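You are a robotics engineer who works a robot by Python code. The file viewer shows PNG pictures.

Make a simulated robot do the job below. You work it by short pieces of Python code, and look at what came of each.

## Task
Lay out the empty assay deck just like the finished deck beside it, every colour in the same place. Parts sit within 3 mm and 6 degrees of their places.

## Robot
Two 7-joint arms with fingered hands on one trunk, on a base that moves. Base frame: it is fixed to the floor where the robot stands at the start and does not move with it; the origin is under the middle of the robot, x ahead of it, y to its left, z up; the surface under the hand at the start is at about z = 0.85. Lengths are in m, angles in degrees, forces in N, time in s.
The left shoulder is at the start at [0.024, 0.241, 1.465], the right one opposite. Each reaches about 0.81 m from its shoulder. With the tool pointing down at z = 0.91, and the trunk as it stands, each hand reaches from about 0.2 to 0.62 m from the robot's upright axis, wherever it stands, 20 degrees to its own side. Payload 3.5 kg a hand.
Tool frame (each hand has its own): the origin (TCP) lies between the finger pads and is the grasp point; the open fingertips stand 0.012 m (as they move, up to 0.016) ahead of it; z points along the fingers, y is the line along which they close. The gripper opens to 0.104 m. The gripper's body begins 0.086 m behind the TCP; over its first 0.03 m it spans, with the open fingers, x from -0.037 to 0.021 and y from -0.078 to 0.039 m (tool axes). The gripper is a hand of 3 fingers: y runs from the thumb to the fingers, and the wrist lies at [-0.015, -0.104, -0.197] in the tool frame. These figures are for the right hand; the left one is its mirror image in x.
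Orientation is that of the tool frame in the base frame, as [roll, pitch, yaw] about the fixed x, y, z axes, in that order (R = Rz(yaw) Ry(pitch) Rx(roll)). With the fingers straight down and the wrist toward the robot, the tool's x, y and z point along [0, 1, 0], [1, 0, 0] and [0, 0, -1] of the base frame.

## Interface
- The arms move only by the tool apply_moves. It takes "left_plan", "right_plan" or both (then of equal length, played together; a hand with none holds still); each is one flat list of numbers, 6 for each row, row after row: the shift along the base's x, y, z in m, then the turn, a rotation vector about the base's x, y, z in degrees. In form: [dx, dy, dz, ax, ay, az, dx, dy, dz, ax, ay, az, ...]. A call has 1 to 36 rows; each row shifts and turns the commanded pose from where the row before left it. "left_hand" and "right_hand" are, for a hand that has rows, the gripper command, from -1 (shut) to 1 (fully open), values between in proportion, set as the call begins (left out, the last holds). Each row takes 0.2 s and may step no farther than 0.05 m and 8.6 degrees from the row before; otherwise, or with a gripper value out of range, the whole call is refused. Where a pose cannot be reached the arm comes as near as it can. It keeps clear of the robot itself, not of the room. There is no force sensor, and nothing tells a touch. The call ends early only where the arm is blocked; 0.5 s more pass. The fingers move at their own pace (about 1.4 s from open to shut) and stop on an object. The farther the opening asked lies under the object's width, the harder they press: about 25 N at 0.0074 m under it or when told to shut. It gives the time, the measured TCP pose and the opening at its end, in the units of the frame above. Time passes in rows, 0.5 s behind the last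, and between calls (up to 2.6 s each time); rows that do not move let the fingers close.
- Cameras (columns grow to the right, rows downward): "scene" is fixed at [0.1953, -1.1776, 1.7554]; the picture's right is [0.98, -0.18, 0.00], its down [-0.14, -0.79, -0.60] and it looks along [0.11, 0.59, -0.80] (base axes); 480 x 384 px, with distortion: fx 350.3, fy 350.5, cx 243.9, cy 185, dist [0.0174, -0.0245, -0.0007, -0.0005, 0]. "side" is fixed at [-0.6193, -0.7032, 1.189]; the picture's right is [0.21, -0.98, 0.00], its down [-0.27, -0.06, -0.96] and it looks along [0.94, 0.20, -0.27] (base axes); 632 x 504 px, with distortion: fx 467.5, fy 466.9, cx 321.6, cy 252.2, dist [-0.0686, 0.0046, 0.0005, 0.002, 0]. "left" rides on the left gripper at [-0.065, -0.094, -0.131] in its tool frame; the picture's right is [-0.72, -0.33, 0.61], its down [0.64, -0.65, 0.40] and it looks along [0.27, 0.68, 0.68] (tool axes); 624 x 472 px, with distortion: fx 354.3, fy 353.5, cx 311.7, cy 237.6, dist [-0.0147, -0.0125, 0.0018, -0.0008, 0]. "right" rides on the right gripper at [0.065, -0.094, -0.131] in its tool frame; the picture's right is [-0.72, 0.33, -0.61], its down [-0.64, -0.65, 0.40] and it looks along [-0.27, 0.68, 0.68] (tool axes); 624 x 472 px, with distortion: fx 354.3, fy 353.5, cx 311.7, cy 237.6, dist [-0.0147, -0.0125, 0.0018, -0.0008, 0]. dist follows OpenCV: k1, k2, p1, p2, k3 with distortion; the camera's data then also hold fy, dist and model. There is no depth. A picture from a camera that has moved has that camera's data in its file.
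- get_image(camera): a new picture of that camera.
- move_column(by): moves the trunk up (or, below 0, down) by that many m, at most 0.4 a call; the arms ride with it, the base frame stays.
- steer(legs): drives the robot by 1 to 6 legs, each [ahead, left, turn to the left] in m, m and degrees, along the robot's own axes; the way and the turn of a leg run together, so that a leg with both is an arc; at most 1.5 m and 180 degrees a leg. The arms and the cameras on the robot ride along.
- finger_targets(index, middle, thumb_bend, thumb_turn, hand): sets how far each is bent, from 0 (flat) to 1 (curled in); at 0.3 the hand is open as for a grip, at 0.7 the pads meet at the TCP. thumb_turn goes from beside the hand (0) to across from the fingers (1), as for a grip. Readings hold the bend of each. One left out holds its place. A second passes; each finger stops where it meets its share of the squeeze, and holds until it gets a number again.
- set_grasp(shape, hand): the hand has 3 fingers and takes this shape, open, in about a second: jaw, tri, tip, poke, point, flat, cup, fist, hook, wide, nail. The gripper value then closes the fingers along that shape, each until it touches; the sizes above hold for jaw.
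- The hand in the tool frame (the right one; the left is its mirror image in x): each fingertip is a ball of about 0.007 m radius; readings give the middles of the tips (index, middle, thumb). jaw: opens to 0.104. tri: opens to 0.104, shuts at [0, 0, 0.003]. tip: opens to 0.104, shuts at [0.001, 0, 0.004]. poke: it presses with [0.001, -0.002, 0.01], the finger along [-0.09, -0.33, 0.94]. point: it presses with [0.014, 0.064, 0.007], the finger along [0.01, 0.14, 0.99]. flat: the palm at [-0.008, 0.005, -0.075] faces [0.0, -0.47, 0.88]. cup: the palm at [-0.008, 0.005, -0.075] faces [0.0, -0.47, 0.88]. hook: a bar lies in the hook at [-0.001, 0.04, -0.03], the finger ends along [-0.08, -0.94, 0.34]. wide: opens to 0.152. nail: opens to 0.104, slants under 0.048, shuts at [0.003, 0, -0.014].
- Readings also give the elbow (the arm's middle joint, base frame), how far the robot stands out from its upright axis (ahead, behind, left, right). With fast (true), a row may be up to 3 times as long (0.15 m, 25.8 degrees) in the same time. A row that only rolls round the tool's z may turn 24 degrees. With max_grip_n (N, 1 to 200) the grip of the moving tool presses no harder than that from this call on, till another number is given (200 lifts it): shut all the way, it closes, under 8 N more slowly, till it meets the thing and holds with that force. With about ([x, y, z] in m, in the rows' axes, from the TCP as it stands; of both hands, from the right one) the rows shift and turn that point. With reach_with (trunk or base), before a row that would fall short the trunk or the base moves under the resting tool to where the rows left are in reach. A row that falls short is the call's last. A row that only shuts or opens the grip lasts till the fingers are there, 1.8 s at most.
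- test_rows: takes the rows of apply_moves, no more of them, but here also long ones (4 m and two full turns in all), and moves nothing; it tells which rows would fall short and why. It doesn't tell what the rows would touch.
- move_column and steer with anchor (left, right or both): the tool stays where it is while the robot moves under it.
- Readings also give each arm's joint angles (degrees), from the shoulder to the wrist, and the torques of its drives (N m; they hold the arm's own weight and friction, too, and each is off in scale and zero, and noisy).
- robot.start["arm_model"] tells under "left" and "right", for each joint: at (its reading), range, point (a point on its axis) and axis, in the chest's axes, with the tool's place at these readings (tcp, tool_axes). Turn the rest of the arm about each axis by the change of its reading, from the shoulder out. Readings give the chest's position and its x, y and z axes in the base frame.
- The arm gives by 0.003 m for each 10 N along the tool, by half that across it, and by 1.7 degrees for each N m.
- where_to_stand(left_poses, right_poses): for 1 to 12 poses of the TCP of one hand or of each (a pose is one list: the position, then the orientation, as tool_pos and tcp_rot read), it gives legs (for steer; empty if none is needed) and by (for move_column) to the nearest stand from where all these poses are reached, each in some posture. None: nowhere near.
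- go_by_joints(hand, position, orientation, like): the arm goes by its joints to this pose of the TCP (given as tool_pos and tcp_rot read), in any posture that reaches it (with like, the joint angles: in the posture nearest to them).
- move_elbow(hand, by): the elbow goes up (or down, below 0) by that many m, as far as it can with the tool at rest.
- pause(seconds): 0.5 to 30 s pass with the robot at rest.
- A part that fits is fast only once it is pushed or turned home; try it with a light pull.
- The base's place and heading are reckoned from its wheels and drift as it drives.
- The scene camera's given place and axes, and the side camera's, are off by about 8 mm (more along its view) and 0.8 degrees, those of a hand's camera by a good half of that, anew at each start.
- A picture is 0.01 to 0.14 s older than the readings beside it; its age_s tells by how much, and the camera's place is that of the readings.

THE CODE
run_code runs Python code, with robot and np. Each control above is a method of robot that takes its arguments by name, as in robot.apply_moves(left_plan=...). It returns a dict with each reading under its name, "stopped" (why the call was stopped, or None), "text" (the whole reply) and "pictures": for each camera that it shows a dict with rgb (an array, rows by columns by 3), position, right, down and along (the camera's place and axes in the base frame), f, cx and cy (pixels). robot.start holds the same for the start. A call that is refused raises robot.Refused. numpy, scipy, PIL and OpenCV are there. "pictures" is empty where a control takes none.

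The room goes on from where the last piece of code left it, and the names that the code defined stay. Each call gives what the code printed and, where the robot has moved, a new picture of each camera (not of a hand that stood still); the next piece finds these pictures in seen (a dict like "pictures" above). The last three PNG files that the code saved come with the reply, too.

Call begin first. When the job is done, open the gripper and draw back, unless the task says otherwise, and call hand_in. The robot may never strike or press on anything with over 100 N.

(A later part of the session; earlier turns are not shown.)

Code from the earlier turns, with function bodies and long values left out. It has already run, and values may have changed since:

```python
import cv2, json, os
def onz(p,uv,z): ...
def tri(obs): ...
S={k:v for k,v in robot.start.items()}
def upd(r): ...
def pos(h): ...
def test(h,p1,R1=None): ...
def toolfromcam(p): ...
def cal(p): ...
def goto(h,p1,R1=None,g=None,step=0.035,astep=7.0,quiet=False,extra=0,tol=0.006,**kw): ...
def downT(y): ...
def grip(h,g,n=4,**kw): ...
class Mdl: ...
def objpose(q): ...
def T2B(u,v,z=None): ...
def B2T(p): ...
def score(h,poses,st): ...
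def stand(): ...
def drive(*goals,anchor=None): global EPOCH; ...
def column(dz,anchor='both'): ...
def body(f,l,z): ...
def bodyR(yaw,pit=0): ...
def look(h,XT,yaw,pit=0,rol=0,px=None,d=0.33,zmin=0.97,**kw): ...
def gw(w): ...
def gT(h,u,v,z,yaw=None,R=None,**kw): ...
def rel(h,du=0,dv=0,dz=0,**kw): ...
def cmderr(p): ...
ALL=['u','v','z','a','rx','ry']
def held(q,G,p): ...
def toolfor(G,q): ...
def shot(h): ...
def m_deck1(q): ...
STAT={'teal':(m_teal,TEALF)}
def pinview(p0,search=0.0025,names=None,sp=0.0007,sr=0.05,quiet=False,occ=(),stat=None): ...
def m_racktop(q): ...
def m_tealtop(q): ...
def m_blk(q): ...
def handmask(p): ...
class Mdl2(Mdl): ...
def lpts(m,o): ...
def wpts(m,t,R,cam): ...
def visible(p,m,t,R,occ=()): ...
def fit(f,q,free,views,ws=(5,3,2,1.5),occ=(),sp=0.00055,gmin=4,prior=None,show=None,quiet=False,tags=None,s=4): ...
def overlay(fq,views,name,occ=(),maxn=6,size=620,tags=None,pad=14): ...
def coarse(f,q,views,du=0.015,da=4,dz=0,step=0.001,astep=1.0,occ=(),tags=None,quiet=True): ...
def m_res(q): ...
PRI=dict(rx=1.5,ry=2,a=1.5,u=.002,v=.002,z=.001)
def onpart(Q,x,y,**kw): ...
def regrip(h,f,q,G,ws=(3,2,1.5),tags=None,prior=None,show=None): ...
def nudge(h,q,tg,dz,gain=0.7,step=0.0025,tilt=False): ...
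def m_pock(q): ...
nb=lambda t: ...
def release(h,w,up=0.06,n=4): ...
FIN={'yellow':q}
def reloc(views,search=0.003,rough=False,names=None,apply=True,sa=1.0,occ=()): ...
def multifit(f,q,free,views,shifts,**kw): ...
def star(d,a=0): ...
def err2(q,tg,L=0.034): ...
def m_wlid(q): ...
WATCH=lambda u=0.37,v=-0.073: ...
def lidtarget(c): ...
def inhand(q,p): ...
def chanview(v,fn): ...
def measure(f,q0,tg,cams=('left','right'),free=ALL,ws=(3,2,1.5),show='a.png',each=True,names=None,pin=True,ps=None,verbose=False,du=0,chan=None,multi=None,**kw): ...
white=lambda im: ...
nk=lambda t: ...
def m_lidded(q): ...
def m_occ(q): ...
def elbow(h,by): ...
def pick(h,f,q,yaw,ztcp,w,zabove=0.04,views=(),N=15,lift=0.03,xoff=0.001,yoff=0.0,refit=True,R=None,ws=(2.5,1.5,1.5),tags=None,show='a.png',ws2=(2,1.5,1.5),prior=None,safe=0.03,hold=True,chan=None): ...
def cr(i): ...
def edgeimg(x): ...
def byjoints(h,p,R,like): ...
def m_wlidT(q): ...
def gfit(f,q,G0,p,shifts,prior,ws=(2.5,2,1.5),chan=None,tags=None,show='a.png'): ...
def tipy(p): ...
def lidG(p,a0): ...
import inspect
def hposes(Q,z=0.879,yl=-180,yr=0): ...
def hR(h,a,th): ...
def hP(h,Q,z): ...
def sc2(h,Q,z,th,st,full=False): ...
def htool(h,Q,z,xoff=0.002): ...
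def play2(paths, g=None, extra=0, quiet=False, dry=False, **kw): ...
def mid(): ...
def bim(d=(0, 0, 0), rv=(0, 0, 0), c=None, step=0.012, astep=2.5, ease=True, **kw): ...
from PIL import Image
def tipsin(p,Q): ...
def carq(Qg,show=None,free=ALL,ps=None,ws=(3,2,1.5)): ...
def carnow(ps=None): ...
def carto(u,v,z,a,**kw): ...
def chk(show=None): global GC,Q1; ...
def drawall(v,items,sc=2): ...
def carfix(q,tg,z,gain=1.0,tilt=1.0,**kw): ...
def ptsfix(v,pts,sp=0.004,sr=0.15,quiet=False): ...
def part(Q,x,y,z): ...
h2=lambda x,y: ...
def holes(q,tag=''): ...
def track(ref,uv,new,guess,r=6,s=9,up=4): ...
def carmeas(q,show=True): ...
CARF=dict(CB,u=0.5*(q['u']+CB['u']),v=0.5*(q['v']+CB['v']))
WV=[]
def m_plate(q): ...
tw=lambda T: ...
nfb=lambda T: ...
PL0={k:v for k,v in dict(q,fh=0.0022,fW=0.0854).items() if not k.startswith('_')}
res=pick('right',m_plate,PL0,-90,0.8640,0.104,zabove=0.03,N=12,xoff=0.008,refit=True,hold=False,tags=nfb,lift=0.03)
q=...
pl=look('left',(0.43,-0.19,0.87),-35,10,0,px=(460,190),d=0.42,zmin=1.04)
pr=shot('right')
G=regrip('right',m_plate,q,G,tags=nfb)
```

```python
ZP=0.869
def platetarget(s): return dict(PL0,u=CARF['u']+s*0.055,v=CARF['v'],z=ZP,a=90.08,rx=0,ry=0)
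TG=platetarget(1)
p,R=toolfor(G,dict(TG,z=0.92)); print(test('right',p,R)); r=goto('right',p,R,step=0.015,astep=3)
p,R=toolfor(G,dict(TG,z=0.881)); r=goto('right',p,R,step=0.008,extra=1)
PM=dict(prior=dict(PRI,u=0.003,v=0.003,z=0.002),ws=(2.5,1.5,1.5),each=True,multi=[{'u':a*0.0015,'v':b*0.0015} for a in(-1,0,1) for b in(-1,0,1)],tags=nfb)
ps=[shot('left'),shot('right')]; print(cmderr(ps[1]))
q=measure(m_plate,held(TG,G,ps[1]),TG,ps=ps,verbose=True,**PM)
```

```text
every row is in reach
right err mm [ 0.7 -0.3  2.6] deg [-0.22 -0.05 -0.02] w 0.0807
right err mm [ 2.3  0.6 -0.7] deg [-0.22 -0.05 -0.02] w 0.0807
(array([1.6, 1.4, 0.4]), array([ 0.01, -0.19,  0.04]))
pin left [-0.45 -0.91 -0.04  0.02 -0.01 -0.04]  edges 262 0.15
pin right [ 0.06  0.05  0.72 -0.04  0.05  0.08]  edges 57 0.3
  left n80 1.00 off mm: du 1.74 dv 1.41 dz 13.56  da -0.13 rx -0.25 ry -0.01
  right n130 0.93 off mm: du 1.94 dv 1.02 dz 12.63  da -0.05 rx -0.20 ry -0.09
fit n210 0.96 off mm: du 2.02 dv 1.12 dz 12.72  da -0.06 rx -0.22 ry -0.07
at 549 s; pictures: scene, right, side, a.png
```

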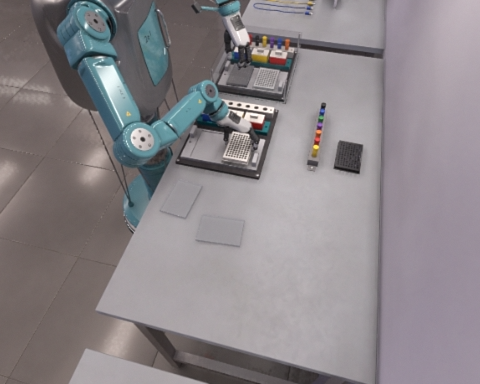

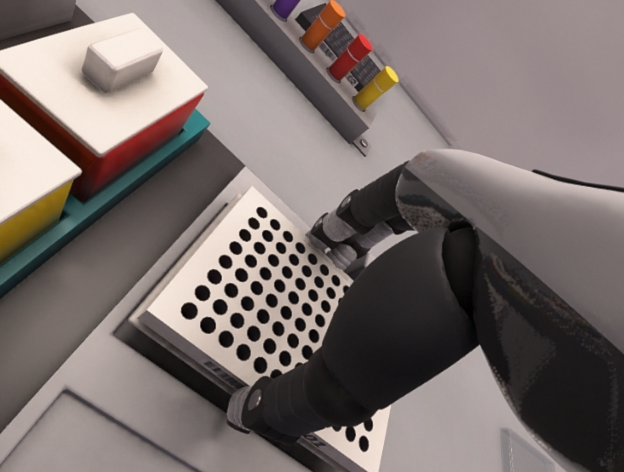

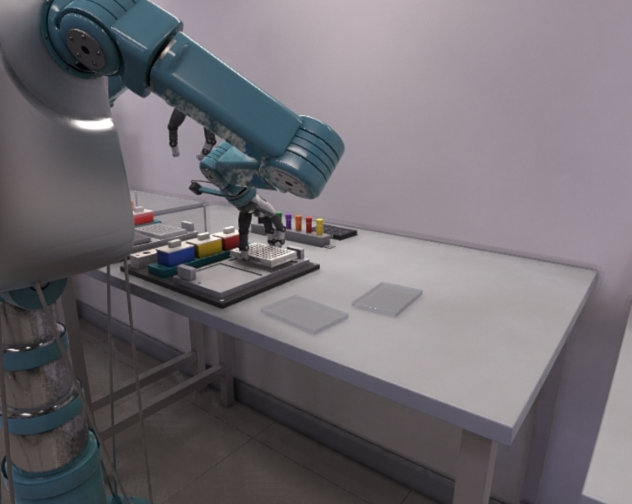

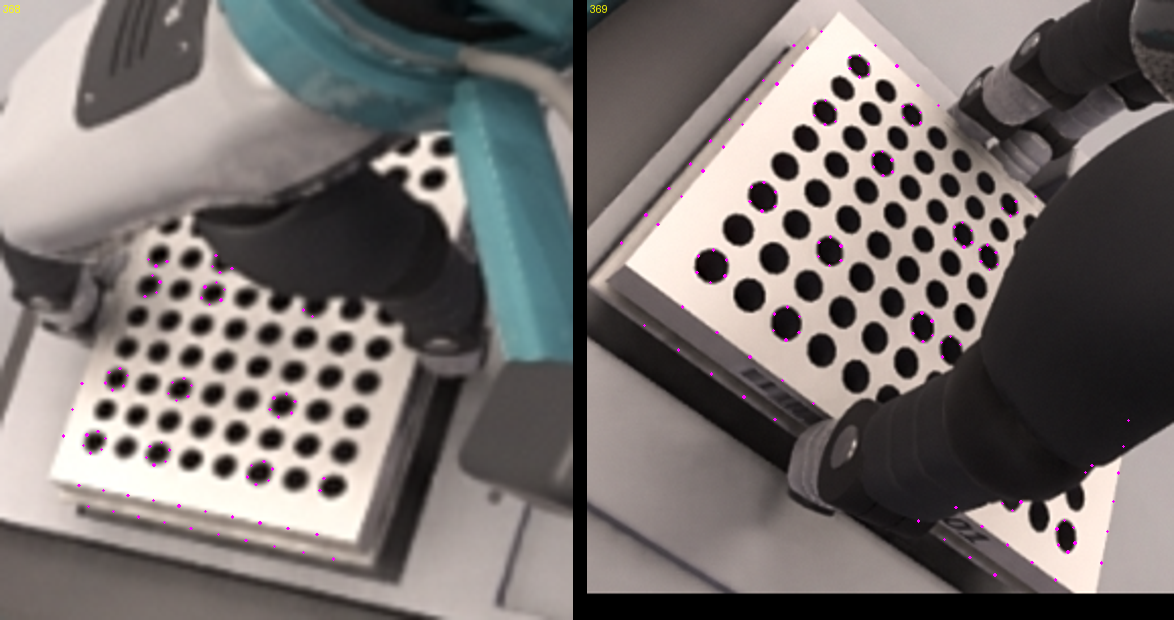

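```python
PM['each']=False
def pm(q,TG,f=None,**kw):
    ps=[shot('left'),shot('right')]; print(cmderr(ps[1])[0],S['right_grip_width'],end=' ')
    return measure(f or m_plate,q,TG,ps=ps,**dict(PM,**kw))
q=pm(nudge('right',q,TG,-0.0065,gain=0.8),TG)
```

```text
[1.5 0.6 1.2] 0.0807 fit n216 0.95 off mm: du 0.65 dv -0.85 dz 6.77  da -0.08 rx -0.13 ry 0.10
at 550 s; pictures: scene, right, side, a.png
```

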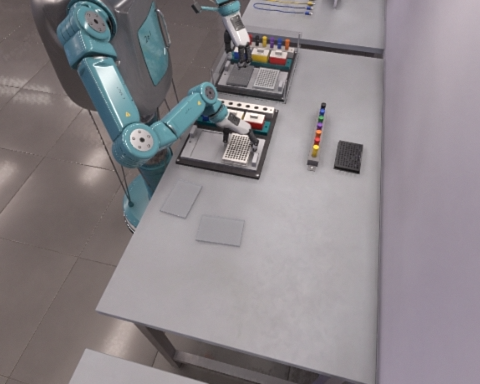

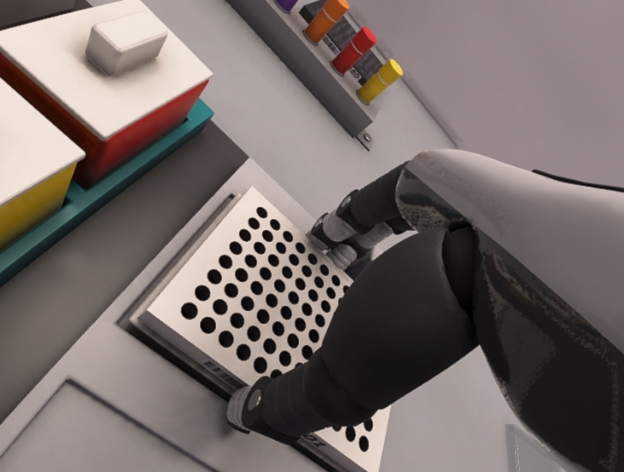

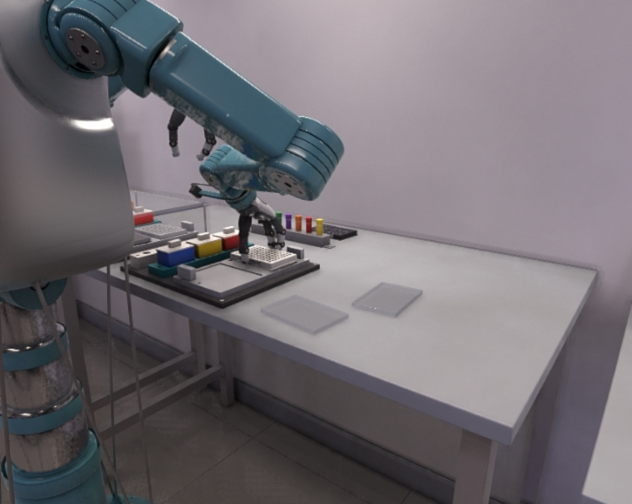

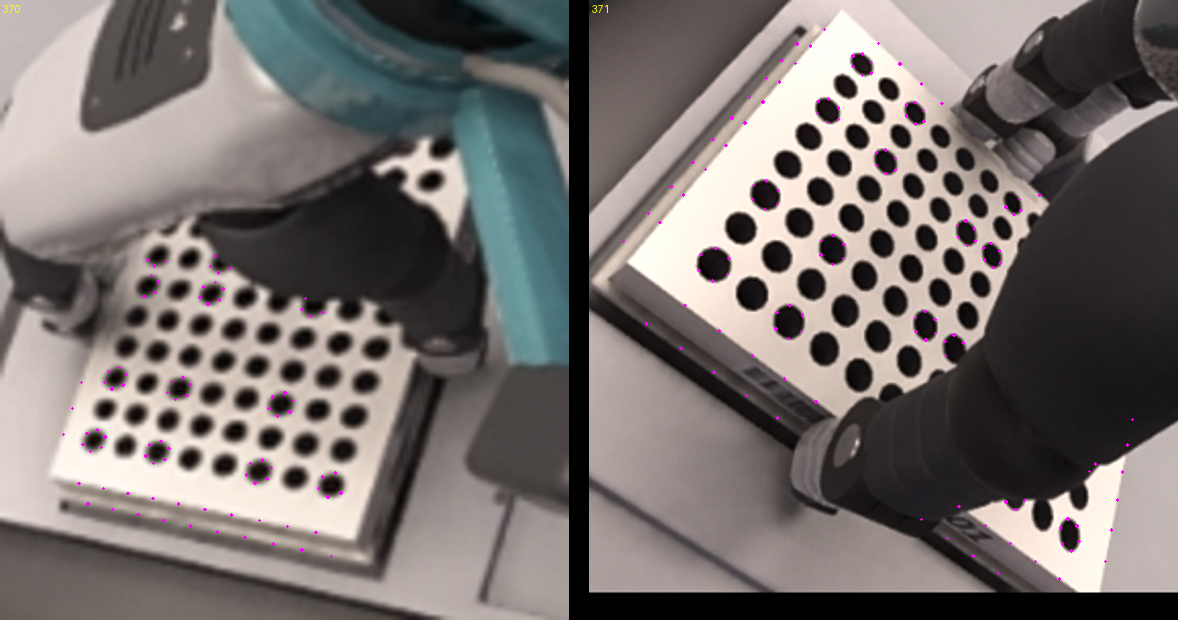

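```python
q=pm(nudge('right',q,TG,-0.005,gain=0.6),TG)
```

```text
[1.  0.7 1.7] 0.0807 fit n213 0.96 off mm: du -1.02 dv 0.15 dz 3.40  da 0.04 rx -0.26 ry 0.15
at 551 s; pictures: scene, right, side, a.png
```

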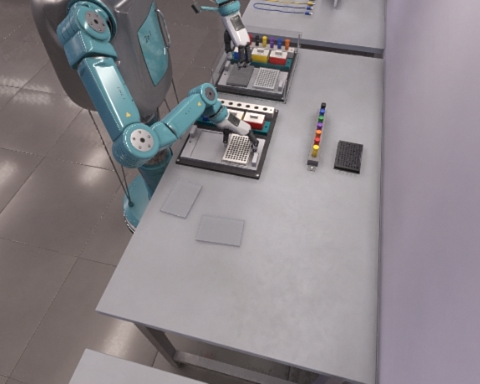

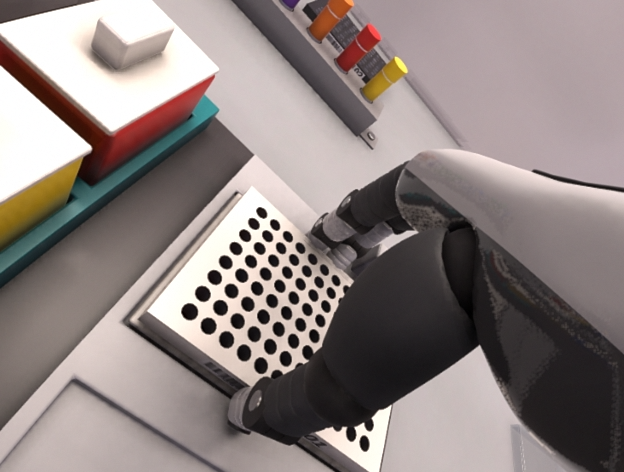

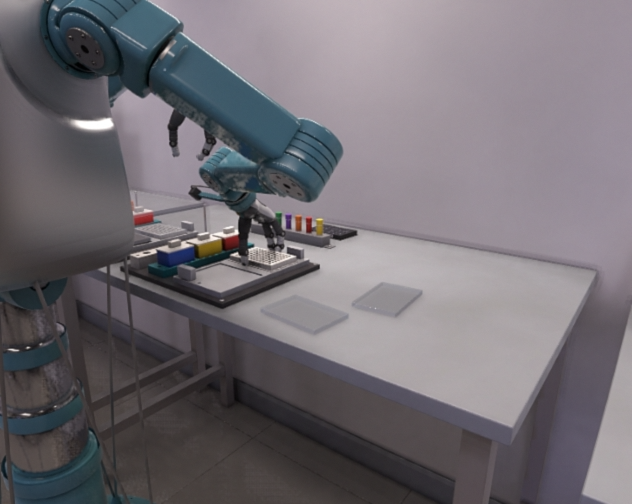

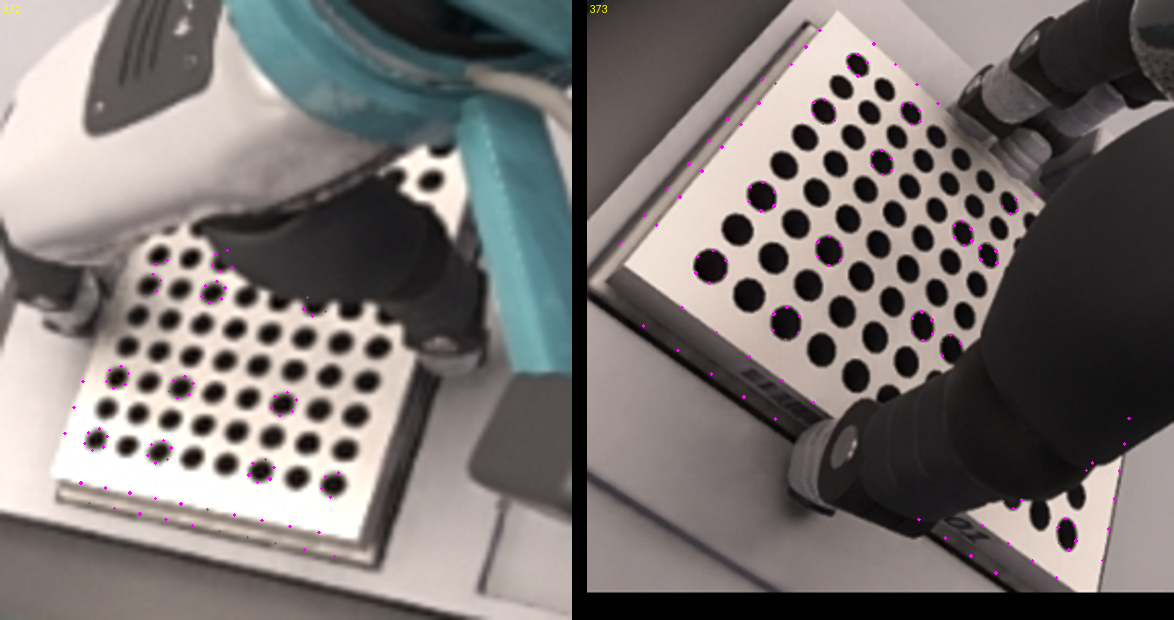

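```python
q=pm(nudge('right',q,TG,-0.003,gain=0.5),TG)
```

```text
[0.7 0.9 4.6] 0.0799 fit n214 0.95 off mm: du -1.00 dv 0.13 dz 3.24  da 0.06 rx -0.20 ry 0.17
at 552 s; pictures: scene, side, a.png
```

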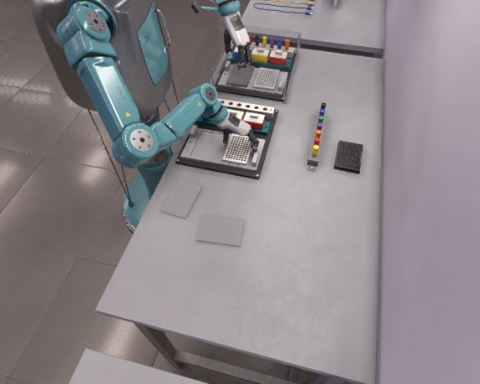

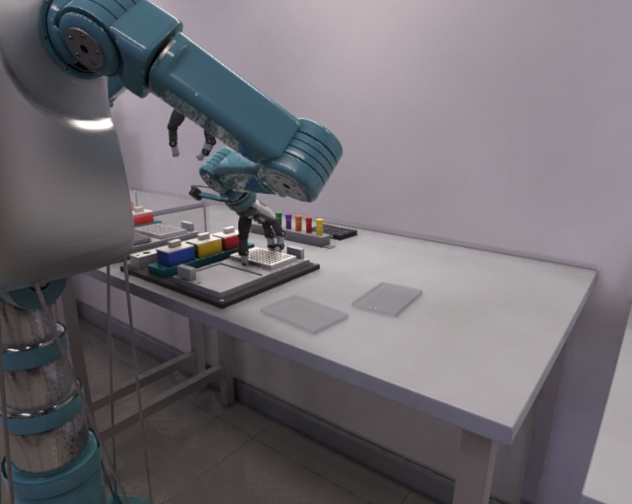

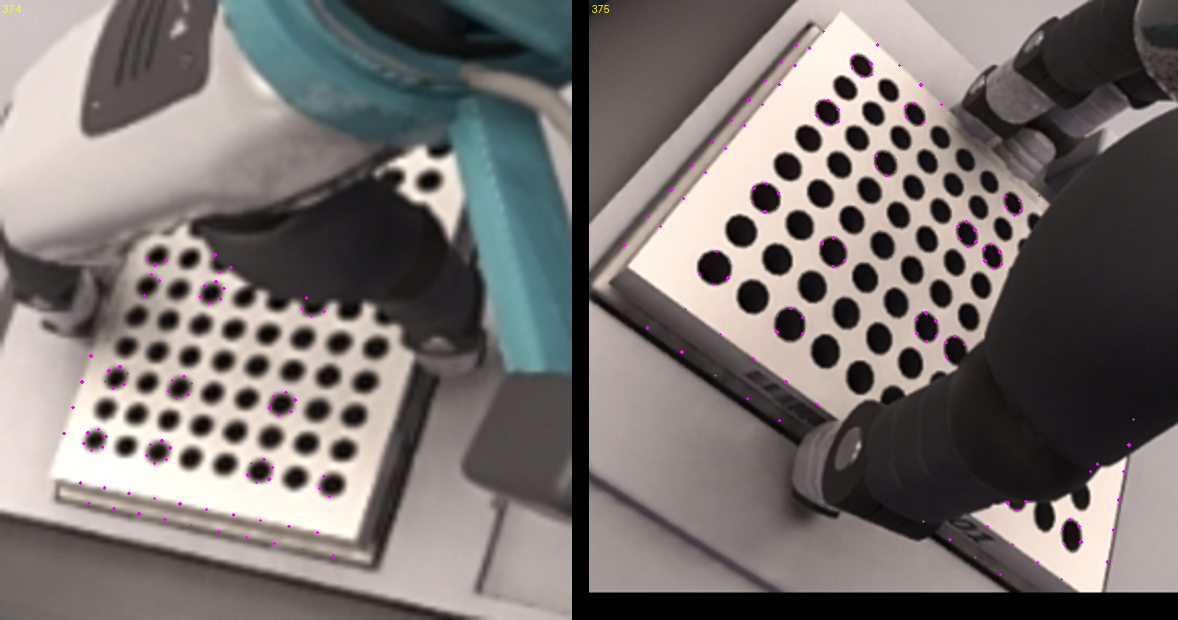

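```python
rel('right',dz=0.0045,step=0.002,quiet=True)
q=pm(dict(q,z=q['z']+0.0005),TG,show=None)
for i in range(3):
    if max(err2(q,TG,0.06))<0.00055: break
    q=pm(nudge('right',q,TG,0,gain=0.6),TG,show=None)
rel('right',dz=0.8722-q['z']-0.0005,step=0.002,quiet=True,extra=1)
q=pm(dict(q,z=0.8722),TG)
```

```text
[0.2 0.6 0.8] 0.0788 fit n216 0.96 off mm: du -0.95 dv 0.88 dz 3.48  da -0.58 rx 0.09 ry -2.07
[-0.4  1.7  0.7] 0.0788 fit n220 0.96 off mm: du 0.01 dv 0.83 dz 2.71  da -0.36 rx 0.12 ry -2.13
[0.2 0.8 1. ] 0.0828 fit n219 0.95 off mm: du -0.93 dv -0.63 dz 3.33  da 0.20 rx -0.30 ry -1.18
[-0.5  0.2  1.1] 0.0829 fit n219 0.96 off mm: du -1.01 dv -0.64 dz 3.49  da 0.20 rx -0.26 ry -1.19
[-0.3  0.4  1.8] 0.0829 fit n217 0.96 off mm: du 0.45 dv -0.69 dz 2.12  da 0.19 rx -0.25 ry -1.19
at 555 s; pictures: scene, side, a.png
```

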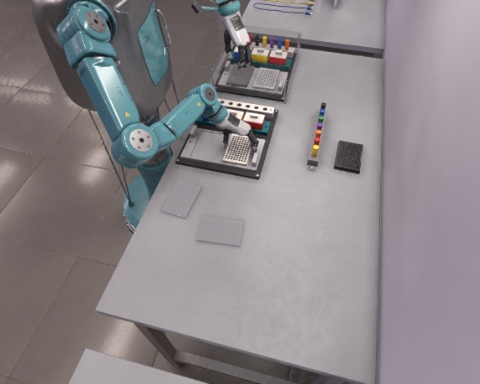

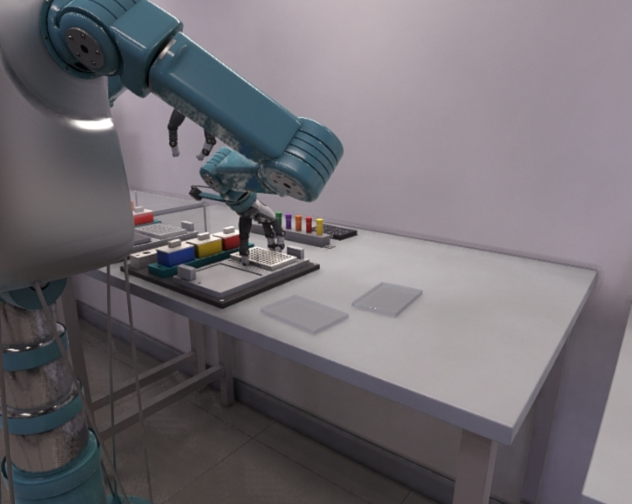

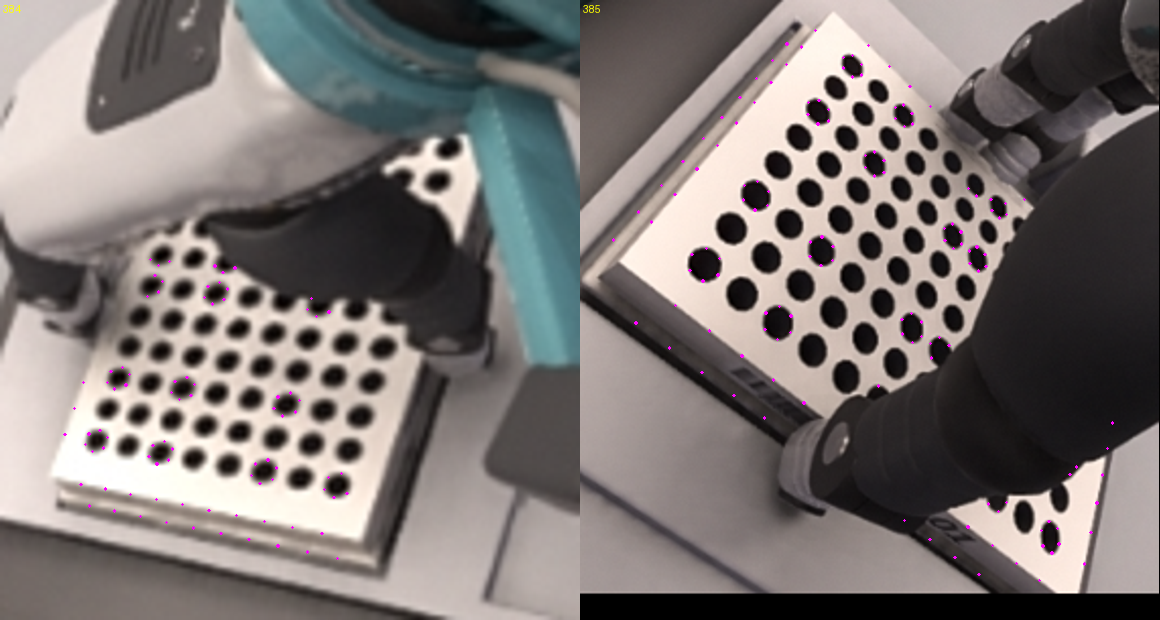

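```python
rel('right',dz=0.0005,step=0.002,quiet=True)
release('right',0.094,0.05)
q=pm(dict(TG),TG,each=True)
FIN['white']={k:q[k] for k in ALL}
```

```text
[ 0.3 -1.3  0.6] 0.0949   left n102 0.98 off mm: du 0.41 dv -1.14 dz -0.40  da 0.03 rx -0.28 ry 0.43
  right n162 0.94 off mm: du -0.09 dv -0.72 dz -0.11  da -0.02 rx 0.03 ry 0.04
fit n264 0.95 off mm: du 0.03 dv -0.81 dz -0.05  da -0.02 rx -0.00 ry 0.08
at 560 s; pictures: scene, right, side, a.png
```

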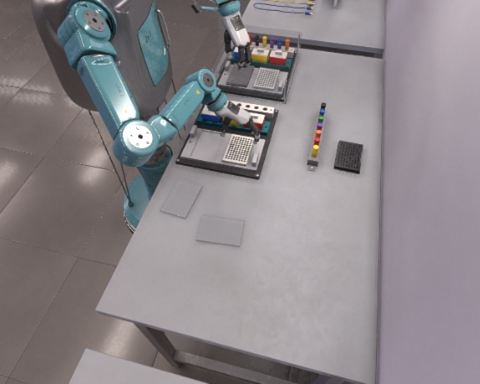

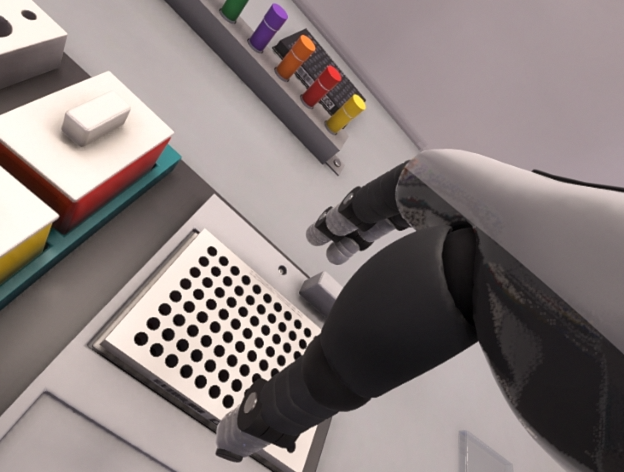

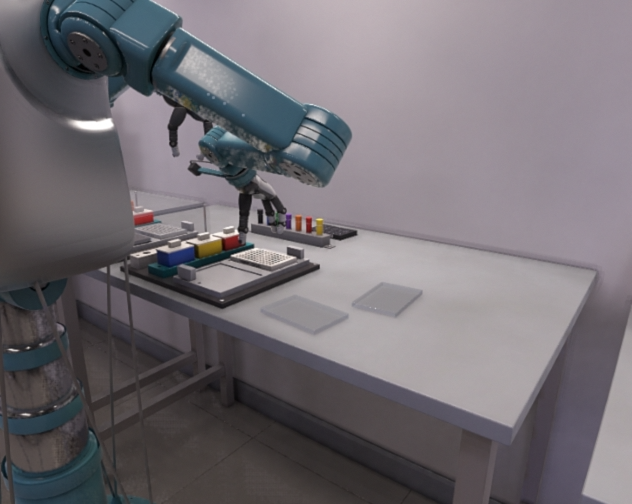

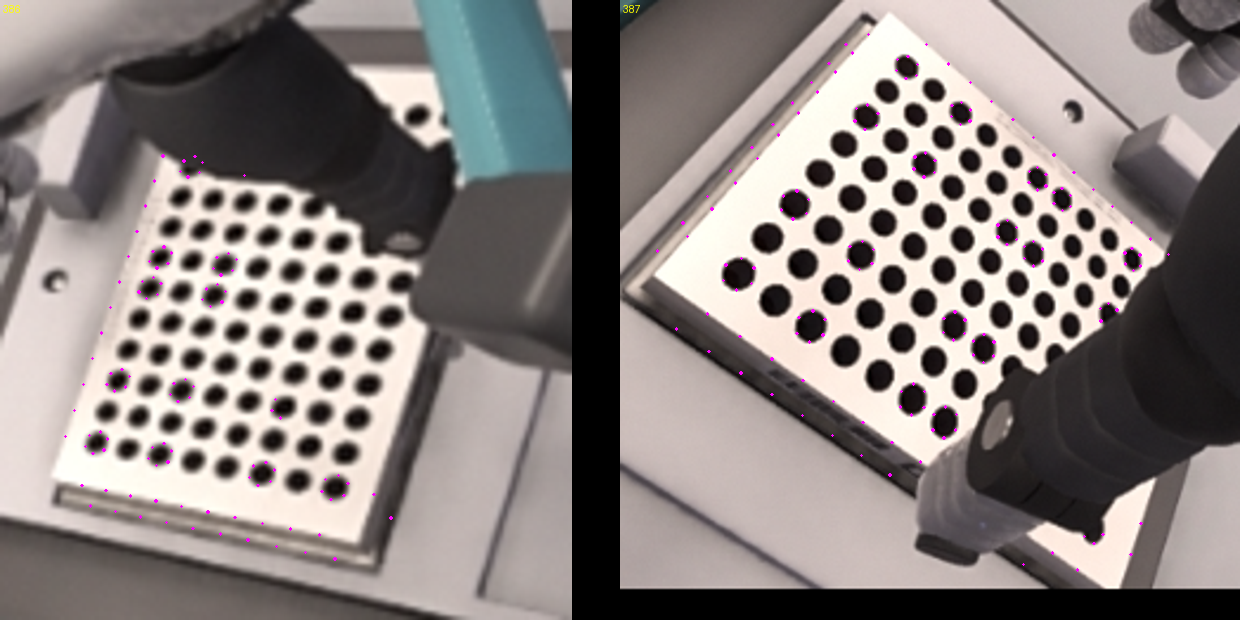

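```python
STAT['white']=(m_plate,dict(PL0,**FIN['white'])|dict(rx=0,ry=0,z=ZP))
for st in[(0.01,v,hd,dz) for v in(0.0,0.07,0.14) for hd in(22,30) for dz in(-0.12,-0.18)]:
    print(st,score('right',[((0.695,0.05,0.91),0),((0.695,-0.17,0.91),0),((0.695,0.05,0.99),0),((0.294,0.007,0.925),90),((0.294,0.007,0.975),90),((0.492,0.007,0.975),90)],st))
```

```text
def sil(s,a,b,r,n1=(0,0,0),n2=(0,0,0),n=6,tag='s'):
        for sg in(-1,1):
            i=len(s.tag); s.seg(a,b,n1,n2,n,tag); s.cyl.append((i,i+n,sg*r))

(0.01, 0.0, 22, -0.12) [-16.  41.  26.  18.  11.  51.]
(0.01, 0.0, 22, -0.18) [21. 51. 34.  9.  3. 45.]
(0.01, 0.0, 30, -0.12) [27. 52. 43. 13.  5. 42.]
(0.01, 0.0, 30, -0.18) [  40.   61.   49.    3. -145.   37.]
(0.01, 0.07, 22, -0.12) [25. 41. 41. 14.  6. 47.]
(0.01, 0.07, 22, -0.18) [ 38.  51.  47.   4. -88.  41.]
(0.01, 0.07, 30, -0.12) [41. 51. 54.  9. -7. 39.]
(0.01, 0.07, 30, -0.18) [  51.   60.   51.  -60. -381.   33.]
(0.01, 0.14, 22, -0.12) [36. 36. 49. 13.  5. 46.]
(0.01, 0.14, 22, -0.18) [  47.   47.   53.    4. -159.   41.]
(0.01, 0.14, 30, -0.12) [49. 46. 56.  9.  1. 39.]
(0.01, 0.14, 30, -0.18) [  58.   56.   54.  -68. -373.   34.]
at 560 s; pictures: none, as the robot has not moved
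```

```python
for st in[(0.01,0.10,25,-0.13),(0.0,0.12,24,-0.13),(0.01,0.10,20,-0.15)]:
    print(st,score('right',[((0.695,0.05,0.91),0),((0.695,-0.17,0.91),0),((0.695,0.05,0.99),0),((0.294,0.007,0.925),60),((0.294,0.007,0.975),60),((0.327,0.007,0.975),60),((0.492,0.007,0.975),60)],st))
r=gT('right',0.47,-0.24,1.0,10)
r=goto('left',body(0.40,0.20,1.13),bodyR(-40,-10))
drive((0.005,-0.058,24),(0.005,0.12,24)); column(-0.13)
print(B2T(pos('left')),B2T(pos('right')))
pl=None
for yw in(-45,-55,-35,-65):
    pl=look('left',(0.39,0.007,0.89),yw,-10,0,px=(470,200),d=0.37,zmin=1.02)
    if pl is not None: print(yw); break
pr=shot('right'); reloc([v for v in(pl,pr) if v is not None],rough=True)
print(B2T(pos('left')),B2T(cal(pl)['position']))
```

```text
(0.01, 0.1, 25, -0.13) [  39.   45.   51.    3. -325. -108.   29.]
(0.0, 0.12, 24, -0.13) [  35.   38.   48.    4. -251.  -26.   32.]
(0.01, 0.1, 20, -0.15) [  33.   42.   45.    2. -321.  -90.   32.]
right err mm [ 0.8  0.1 -0.5] deg [-0.14 -0.17  0.36] w 0.0949
left err mm [-1.6 -0.1  3. ] deg [ 0.04 -0.22 -0.1 ] w 0.0355
stand [ 5.000e-03  1.200e-01  2.416e+01 -1.690e-01] 
stand [ 5.000e-03  1.210e-01  2.416e+01 -1.320e-01] 
[0.28491528 0.46464381 1.1315    ] [0.49841122 0.06234503 0.9992    ]
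-45
rough 0.0 0.0015 0.0
reloc [0.25 0.38 0.14] +- [0.44 0.44 0.03] 0eFL:0.1 1fFR:0.3 1eFL:0.5 edges 498 0.21 e [-0.1  0.  -0.9  0.1 -0.  -0.7]
[0.36564381 0.17698128 1.0445    ] [0.23994067 0.21164309 1.15867927]
at 569 s; pictures: scene, right, left, side
```

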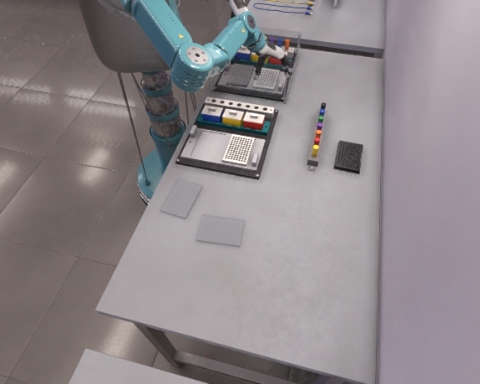

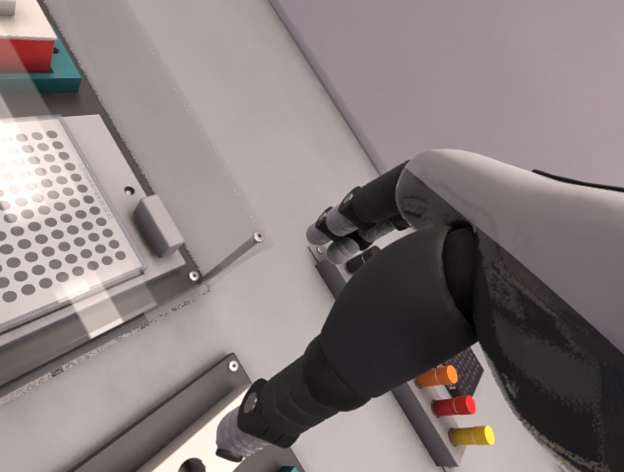

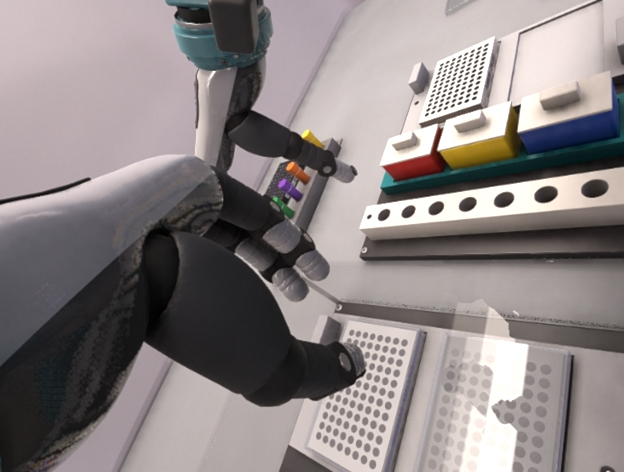

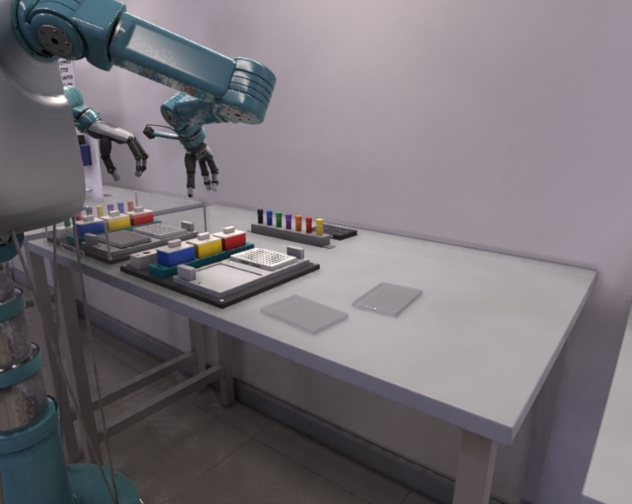

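```python
print([ (y,score('right',[((0.294,0.007,0.925),y),((0.294,0.007,0.975),y),((0.327,0.007,0.975),y),((0.492,0.007,0.975),y)],stand())) for y in(90,100,110)])
r=gT('right',0.55,-0.05,1.0,20)
r=upd(robot.set_grasp(shape='tri',hand='right')); print(S['right_fingertips'],S['right_grip_width'])
r=grip('right',gw(0.034),4); print(S['right_fingertips'],S['right_grip_width'])
TV=[]
for u,v,z,yw in[(0.62,-0.06,0.96,0),(0.62,-0.18,0.96,0),(0.70,-0.16,0.98,45)]:
    t=test('right',T2B(u,v,z),downT(yw))
    if 'every' in t: r=gT('right',u,v,z,yw,extra=1,quiet=True); TV.append(shot('right'))
    else: print(t)
Image.fromarray(np.hstack([cv2.resize(p['rgb'][0:400,0:380],None,fx=1.7,fy=1.7,interpolation=cv2.INTER_CUBIC) for p in TV])).save('a.png')
```

```text
[(90, array([11.,  3.,  9., 44.])), (100, array([13.,  6., 12., 49.])), (110, array([16.,  9., 15., 54.]))]
right err mm [-1.5 -1.2 -0.7] deg [0.01 0.1  0.02] w 0.0949
[[0.008, 0.0569, 0.0041], [-0.0098, 0.0591, 0.0038], [0.0009, -0.0595, 0.0013]] 0.1008
[[0.0087, 0.0237, 0.0037], [-0.009, 0.0238, 0.0037], [0.0001, -0.0252, 0.0036]] 0.0339
at 578 s; pictures: scene, right, side, a.png
```

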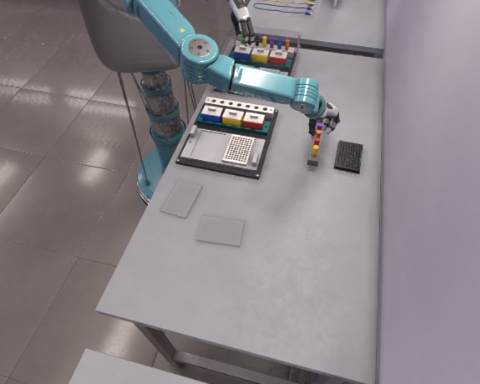

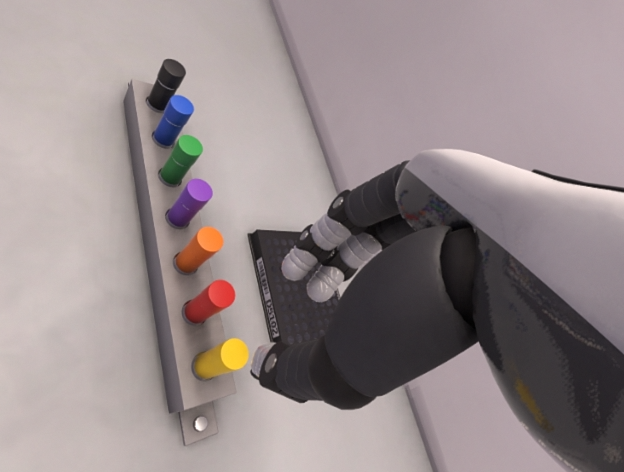

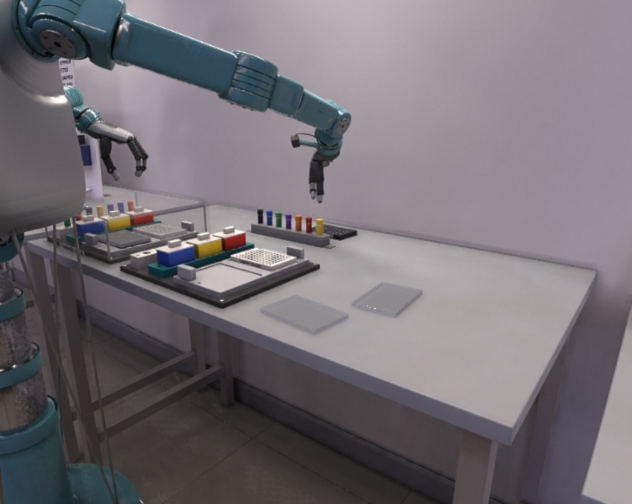

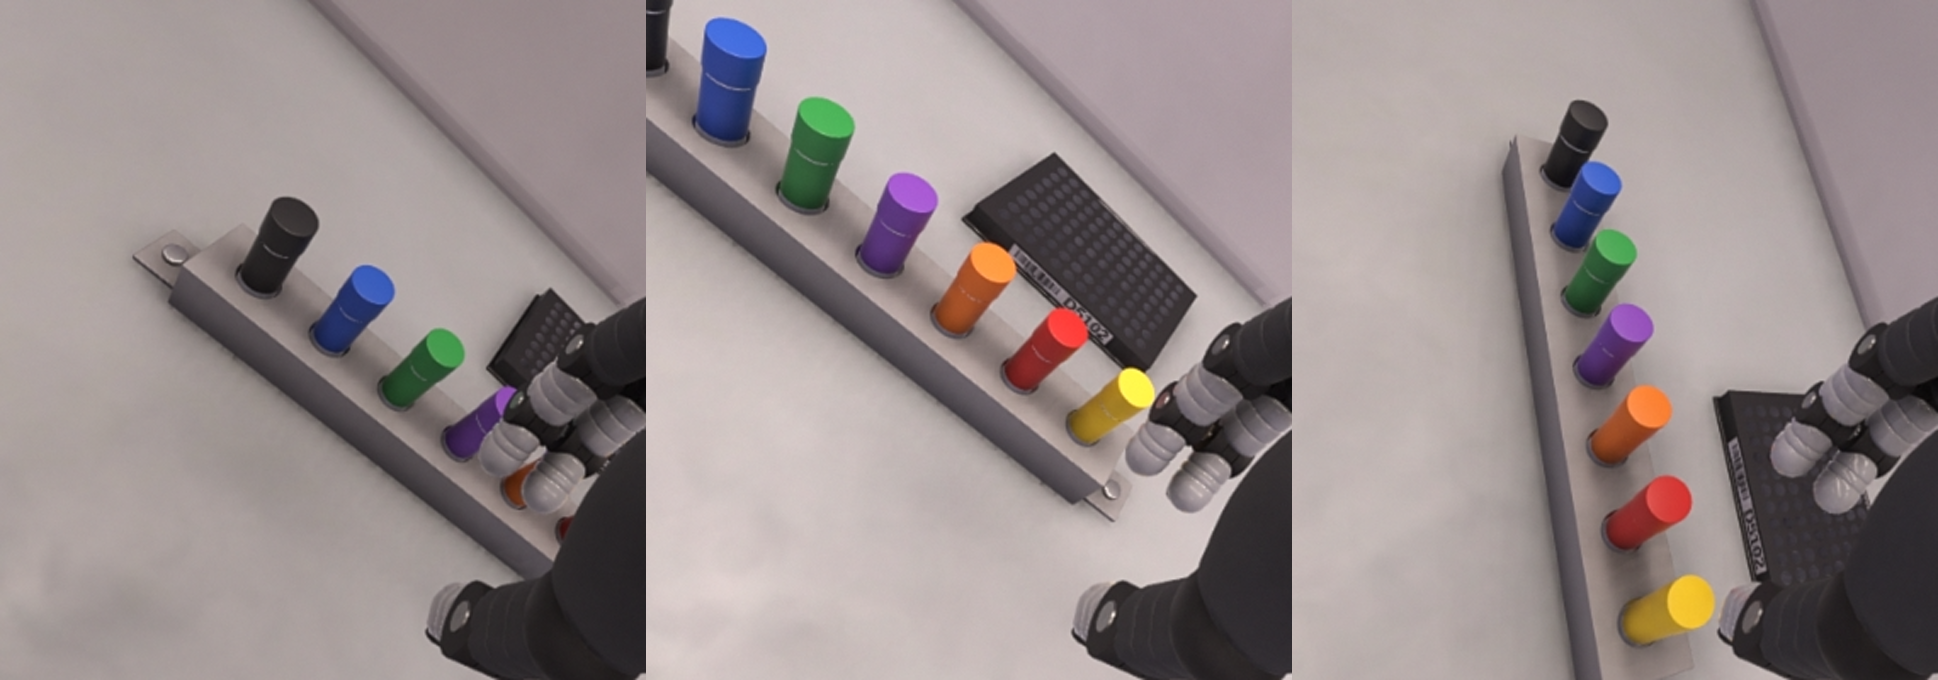

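```python
def m_tub(q):
    m=Mdl2(); m.circ((0,0),q['R']-0.0001,-0.0002,20,'t')
    m.sil((0,0,-0.001),(0,0,-q['hc']+0.001),q['R'],n=5,tag='c')
    m.sil((0,0,-q['hc']-0.003),(0,0,-q['vis']),q['r'],n=int(q.get('ns',6)),tag='s')
    if q.get('tip'):
        n=24; a=np.arange(n)*2*np.pi/n; rr=q['rb']
        m.P.append(np.c_[rr*np.cos(a),rr*np.sin(a),np.full(n,-q['Lt'])]); m.T.append(np.c_[-np.sin(a),np.cos(a),0*a]); N=np.c_[np.cos(a),np.sin(a),0*a]; m.N.append(np.c_[N,N]); m.tag+=['e']*n
    return m.done()
px={'black':(171,70),'blue':(180,108),'green':(189,148),'purple':(198,192),'orange':(209,241),'red':(221,293),'yellow':(234,354)}
px2={'blue':(52,25),'green':(105,72),'purple':(156,115),'orange':(204,157),'red':(247,195),'yellow':(285,229)}
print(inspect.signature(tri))
TUB={}
for c in px:
    X=B2T(onz(cal(TV[2]),px[c],0.917))
    q=dict(u=X[0],v=X[1],z=0.917,a=0,rx=0,ry=0,R=0.0085,r=0.0078,hc=0.013,vis=0.036)
    q=coarse(m_tub,q,TV,0.004,0,dz=0.004,step=0.001,astep=1)
    q=fit(m_tub,q,['u','v','z','rx','ry','R','r'],TV,ws=(3,2,1.5),prior=dict(rx=2,ry=2)); TUB[c]=q
overlay([(m_tub,q) for q in TUB.values()],TV,'a.png')
```

```text
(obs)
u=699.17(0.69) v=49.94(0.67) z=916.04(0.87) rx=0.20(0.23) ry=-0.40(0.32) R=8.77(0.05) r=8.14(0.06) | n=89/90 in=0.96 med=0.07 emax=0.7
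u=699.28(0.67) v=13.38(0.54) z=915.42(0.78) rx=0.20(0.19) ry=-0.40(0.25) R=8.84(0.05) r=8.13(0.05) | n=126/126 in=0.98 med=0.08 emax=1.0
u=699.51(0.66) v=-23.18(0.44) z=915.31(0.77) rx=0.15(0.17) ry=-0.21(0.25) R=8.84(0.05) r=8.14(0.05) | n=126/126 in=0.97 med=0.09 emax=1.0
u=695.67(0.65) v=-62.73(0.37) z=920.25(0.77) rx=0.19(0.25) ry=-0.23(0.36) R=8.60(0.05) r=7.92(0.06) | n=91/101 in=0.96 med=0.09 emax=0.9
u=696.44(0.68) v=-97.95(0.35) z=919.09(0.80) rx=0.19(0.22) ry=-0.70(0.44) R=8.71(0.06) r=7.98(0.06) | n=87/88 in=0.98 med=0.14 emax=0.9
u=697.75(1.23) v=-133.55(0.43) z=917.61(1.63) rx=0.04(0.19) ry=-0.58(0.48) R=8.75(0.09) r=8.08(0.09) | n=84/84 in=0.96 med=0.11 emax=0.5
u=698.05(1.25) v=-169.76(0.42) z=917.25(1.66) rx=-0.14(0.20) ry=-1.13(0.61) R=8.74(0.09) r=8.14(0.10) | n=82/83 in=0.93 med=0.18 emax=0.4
at 578 s; pictures: a.png
```

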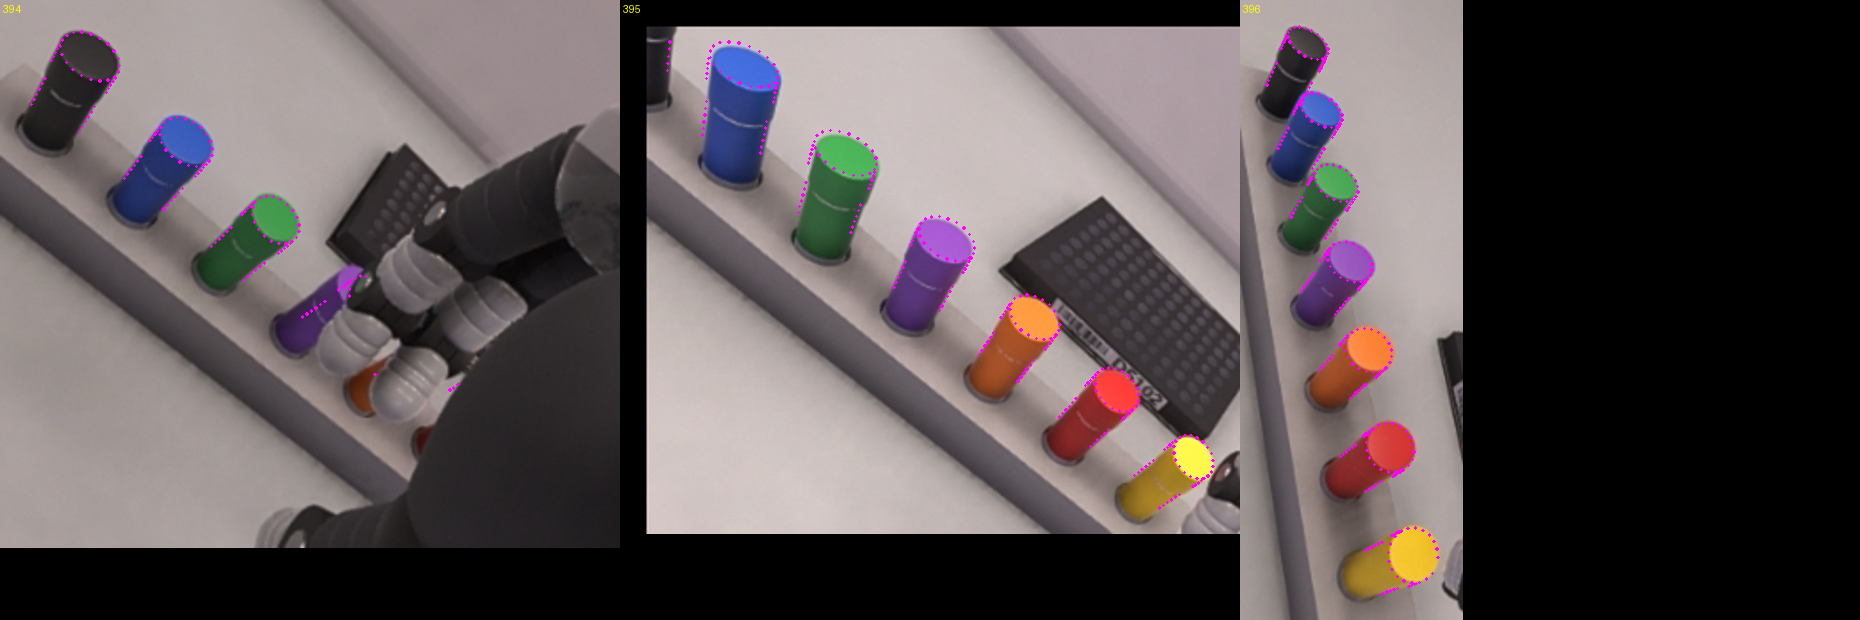

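```python
ORD=['black','blue','green','purple','orange','red','yellow']
def m_row(q):
    m=Mdl2()
    for k,c in enumerate(ORD):
        if c in q.get('gone',()): continue
        y=(3-k)*q['pt']
        m.circ((0,y),q['R']-0.0001,-0.0002,16,'t'); m.sil((0,y,-0.001),(0,y,-q['hc']+0.001),q['R'],n=4,tag='c'); m.sil((0,y,-q['hc']-0.003),(0,y,-0.036),q['r'],n=5,tag='s')
    return m.done()
ROW=dict(u=0.698,v=-0.0605,z=0.917,a=0,pt=0.0365,R=0.00875,r=0.008,hc=0.013)
ROW=fit(m_row,ROW,['u','v','z','a','pt','R','r'],TV,ws=(4,3,2,1.5),show='a.png',sp=0.0007); print(np.round(ROW['_e']*1000,1))
```

```text
u=699.77(0.82) v=-59.83(0.45) z=915.12(0.96) a=0.14(0.02) pt=36.65(0.18) R=8.87(0.04) r=8.15(0.04) | n=565/567 in=0.97 med=0.10 emax=0.9
[[-0.8 -0.2 -0.1]
 [ 0.5  0.9  0.6]
 [ 0.3 -0.8 -0.5]]
at 578 s; pictures: a.png
```

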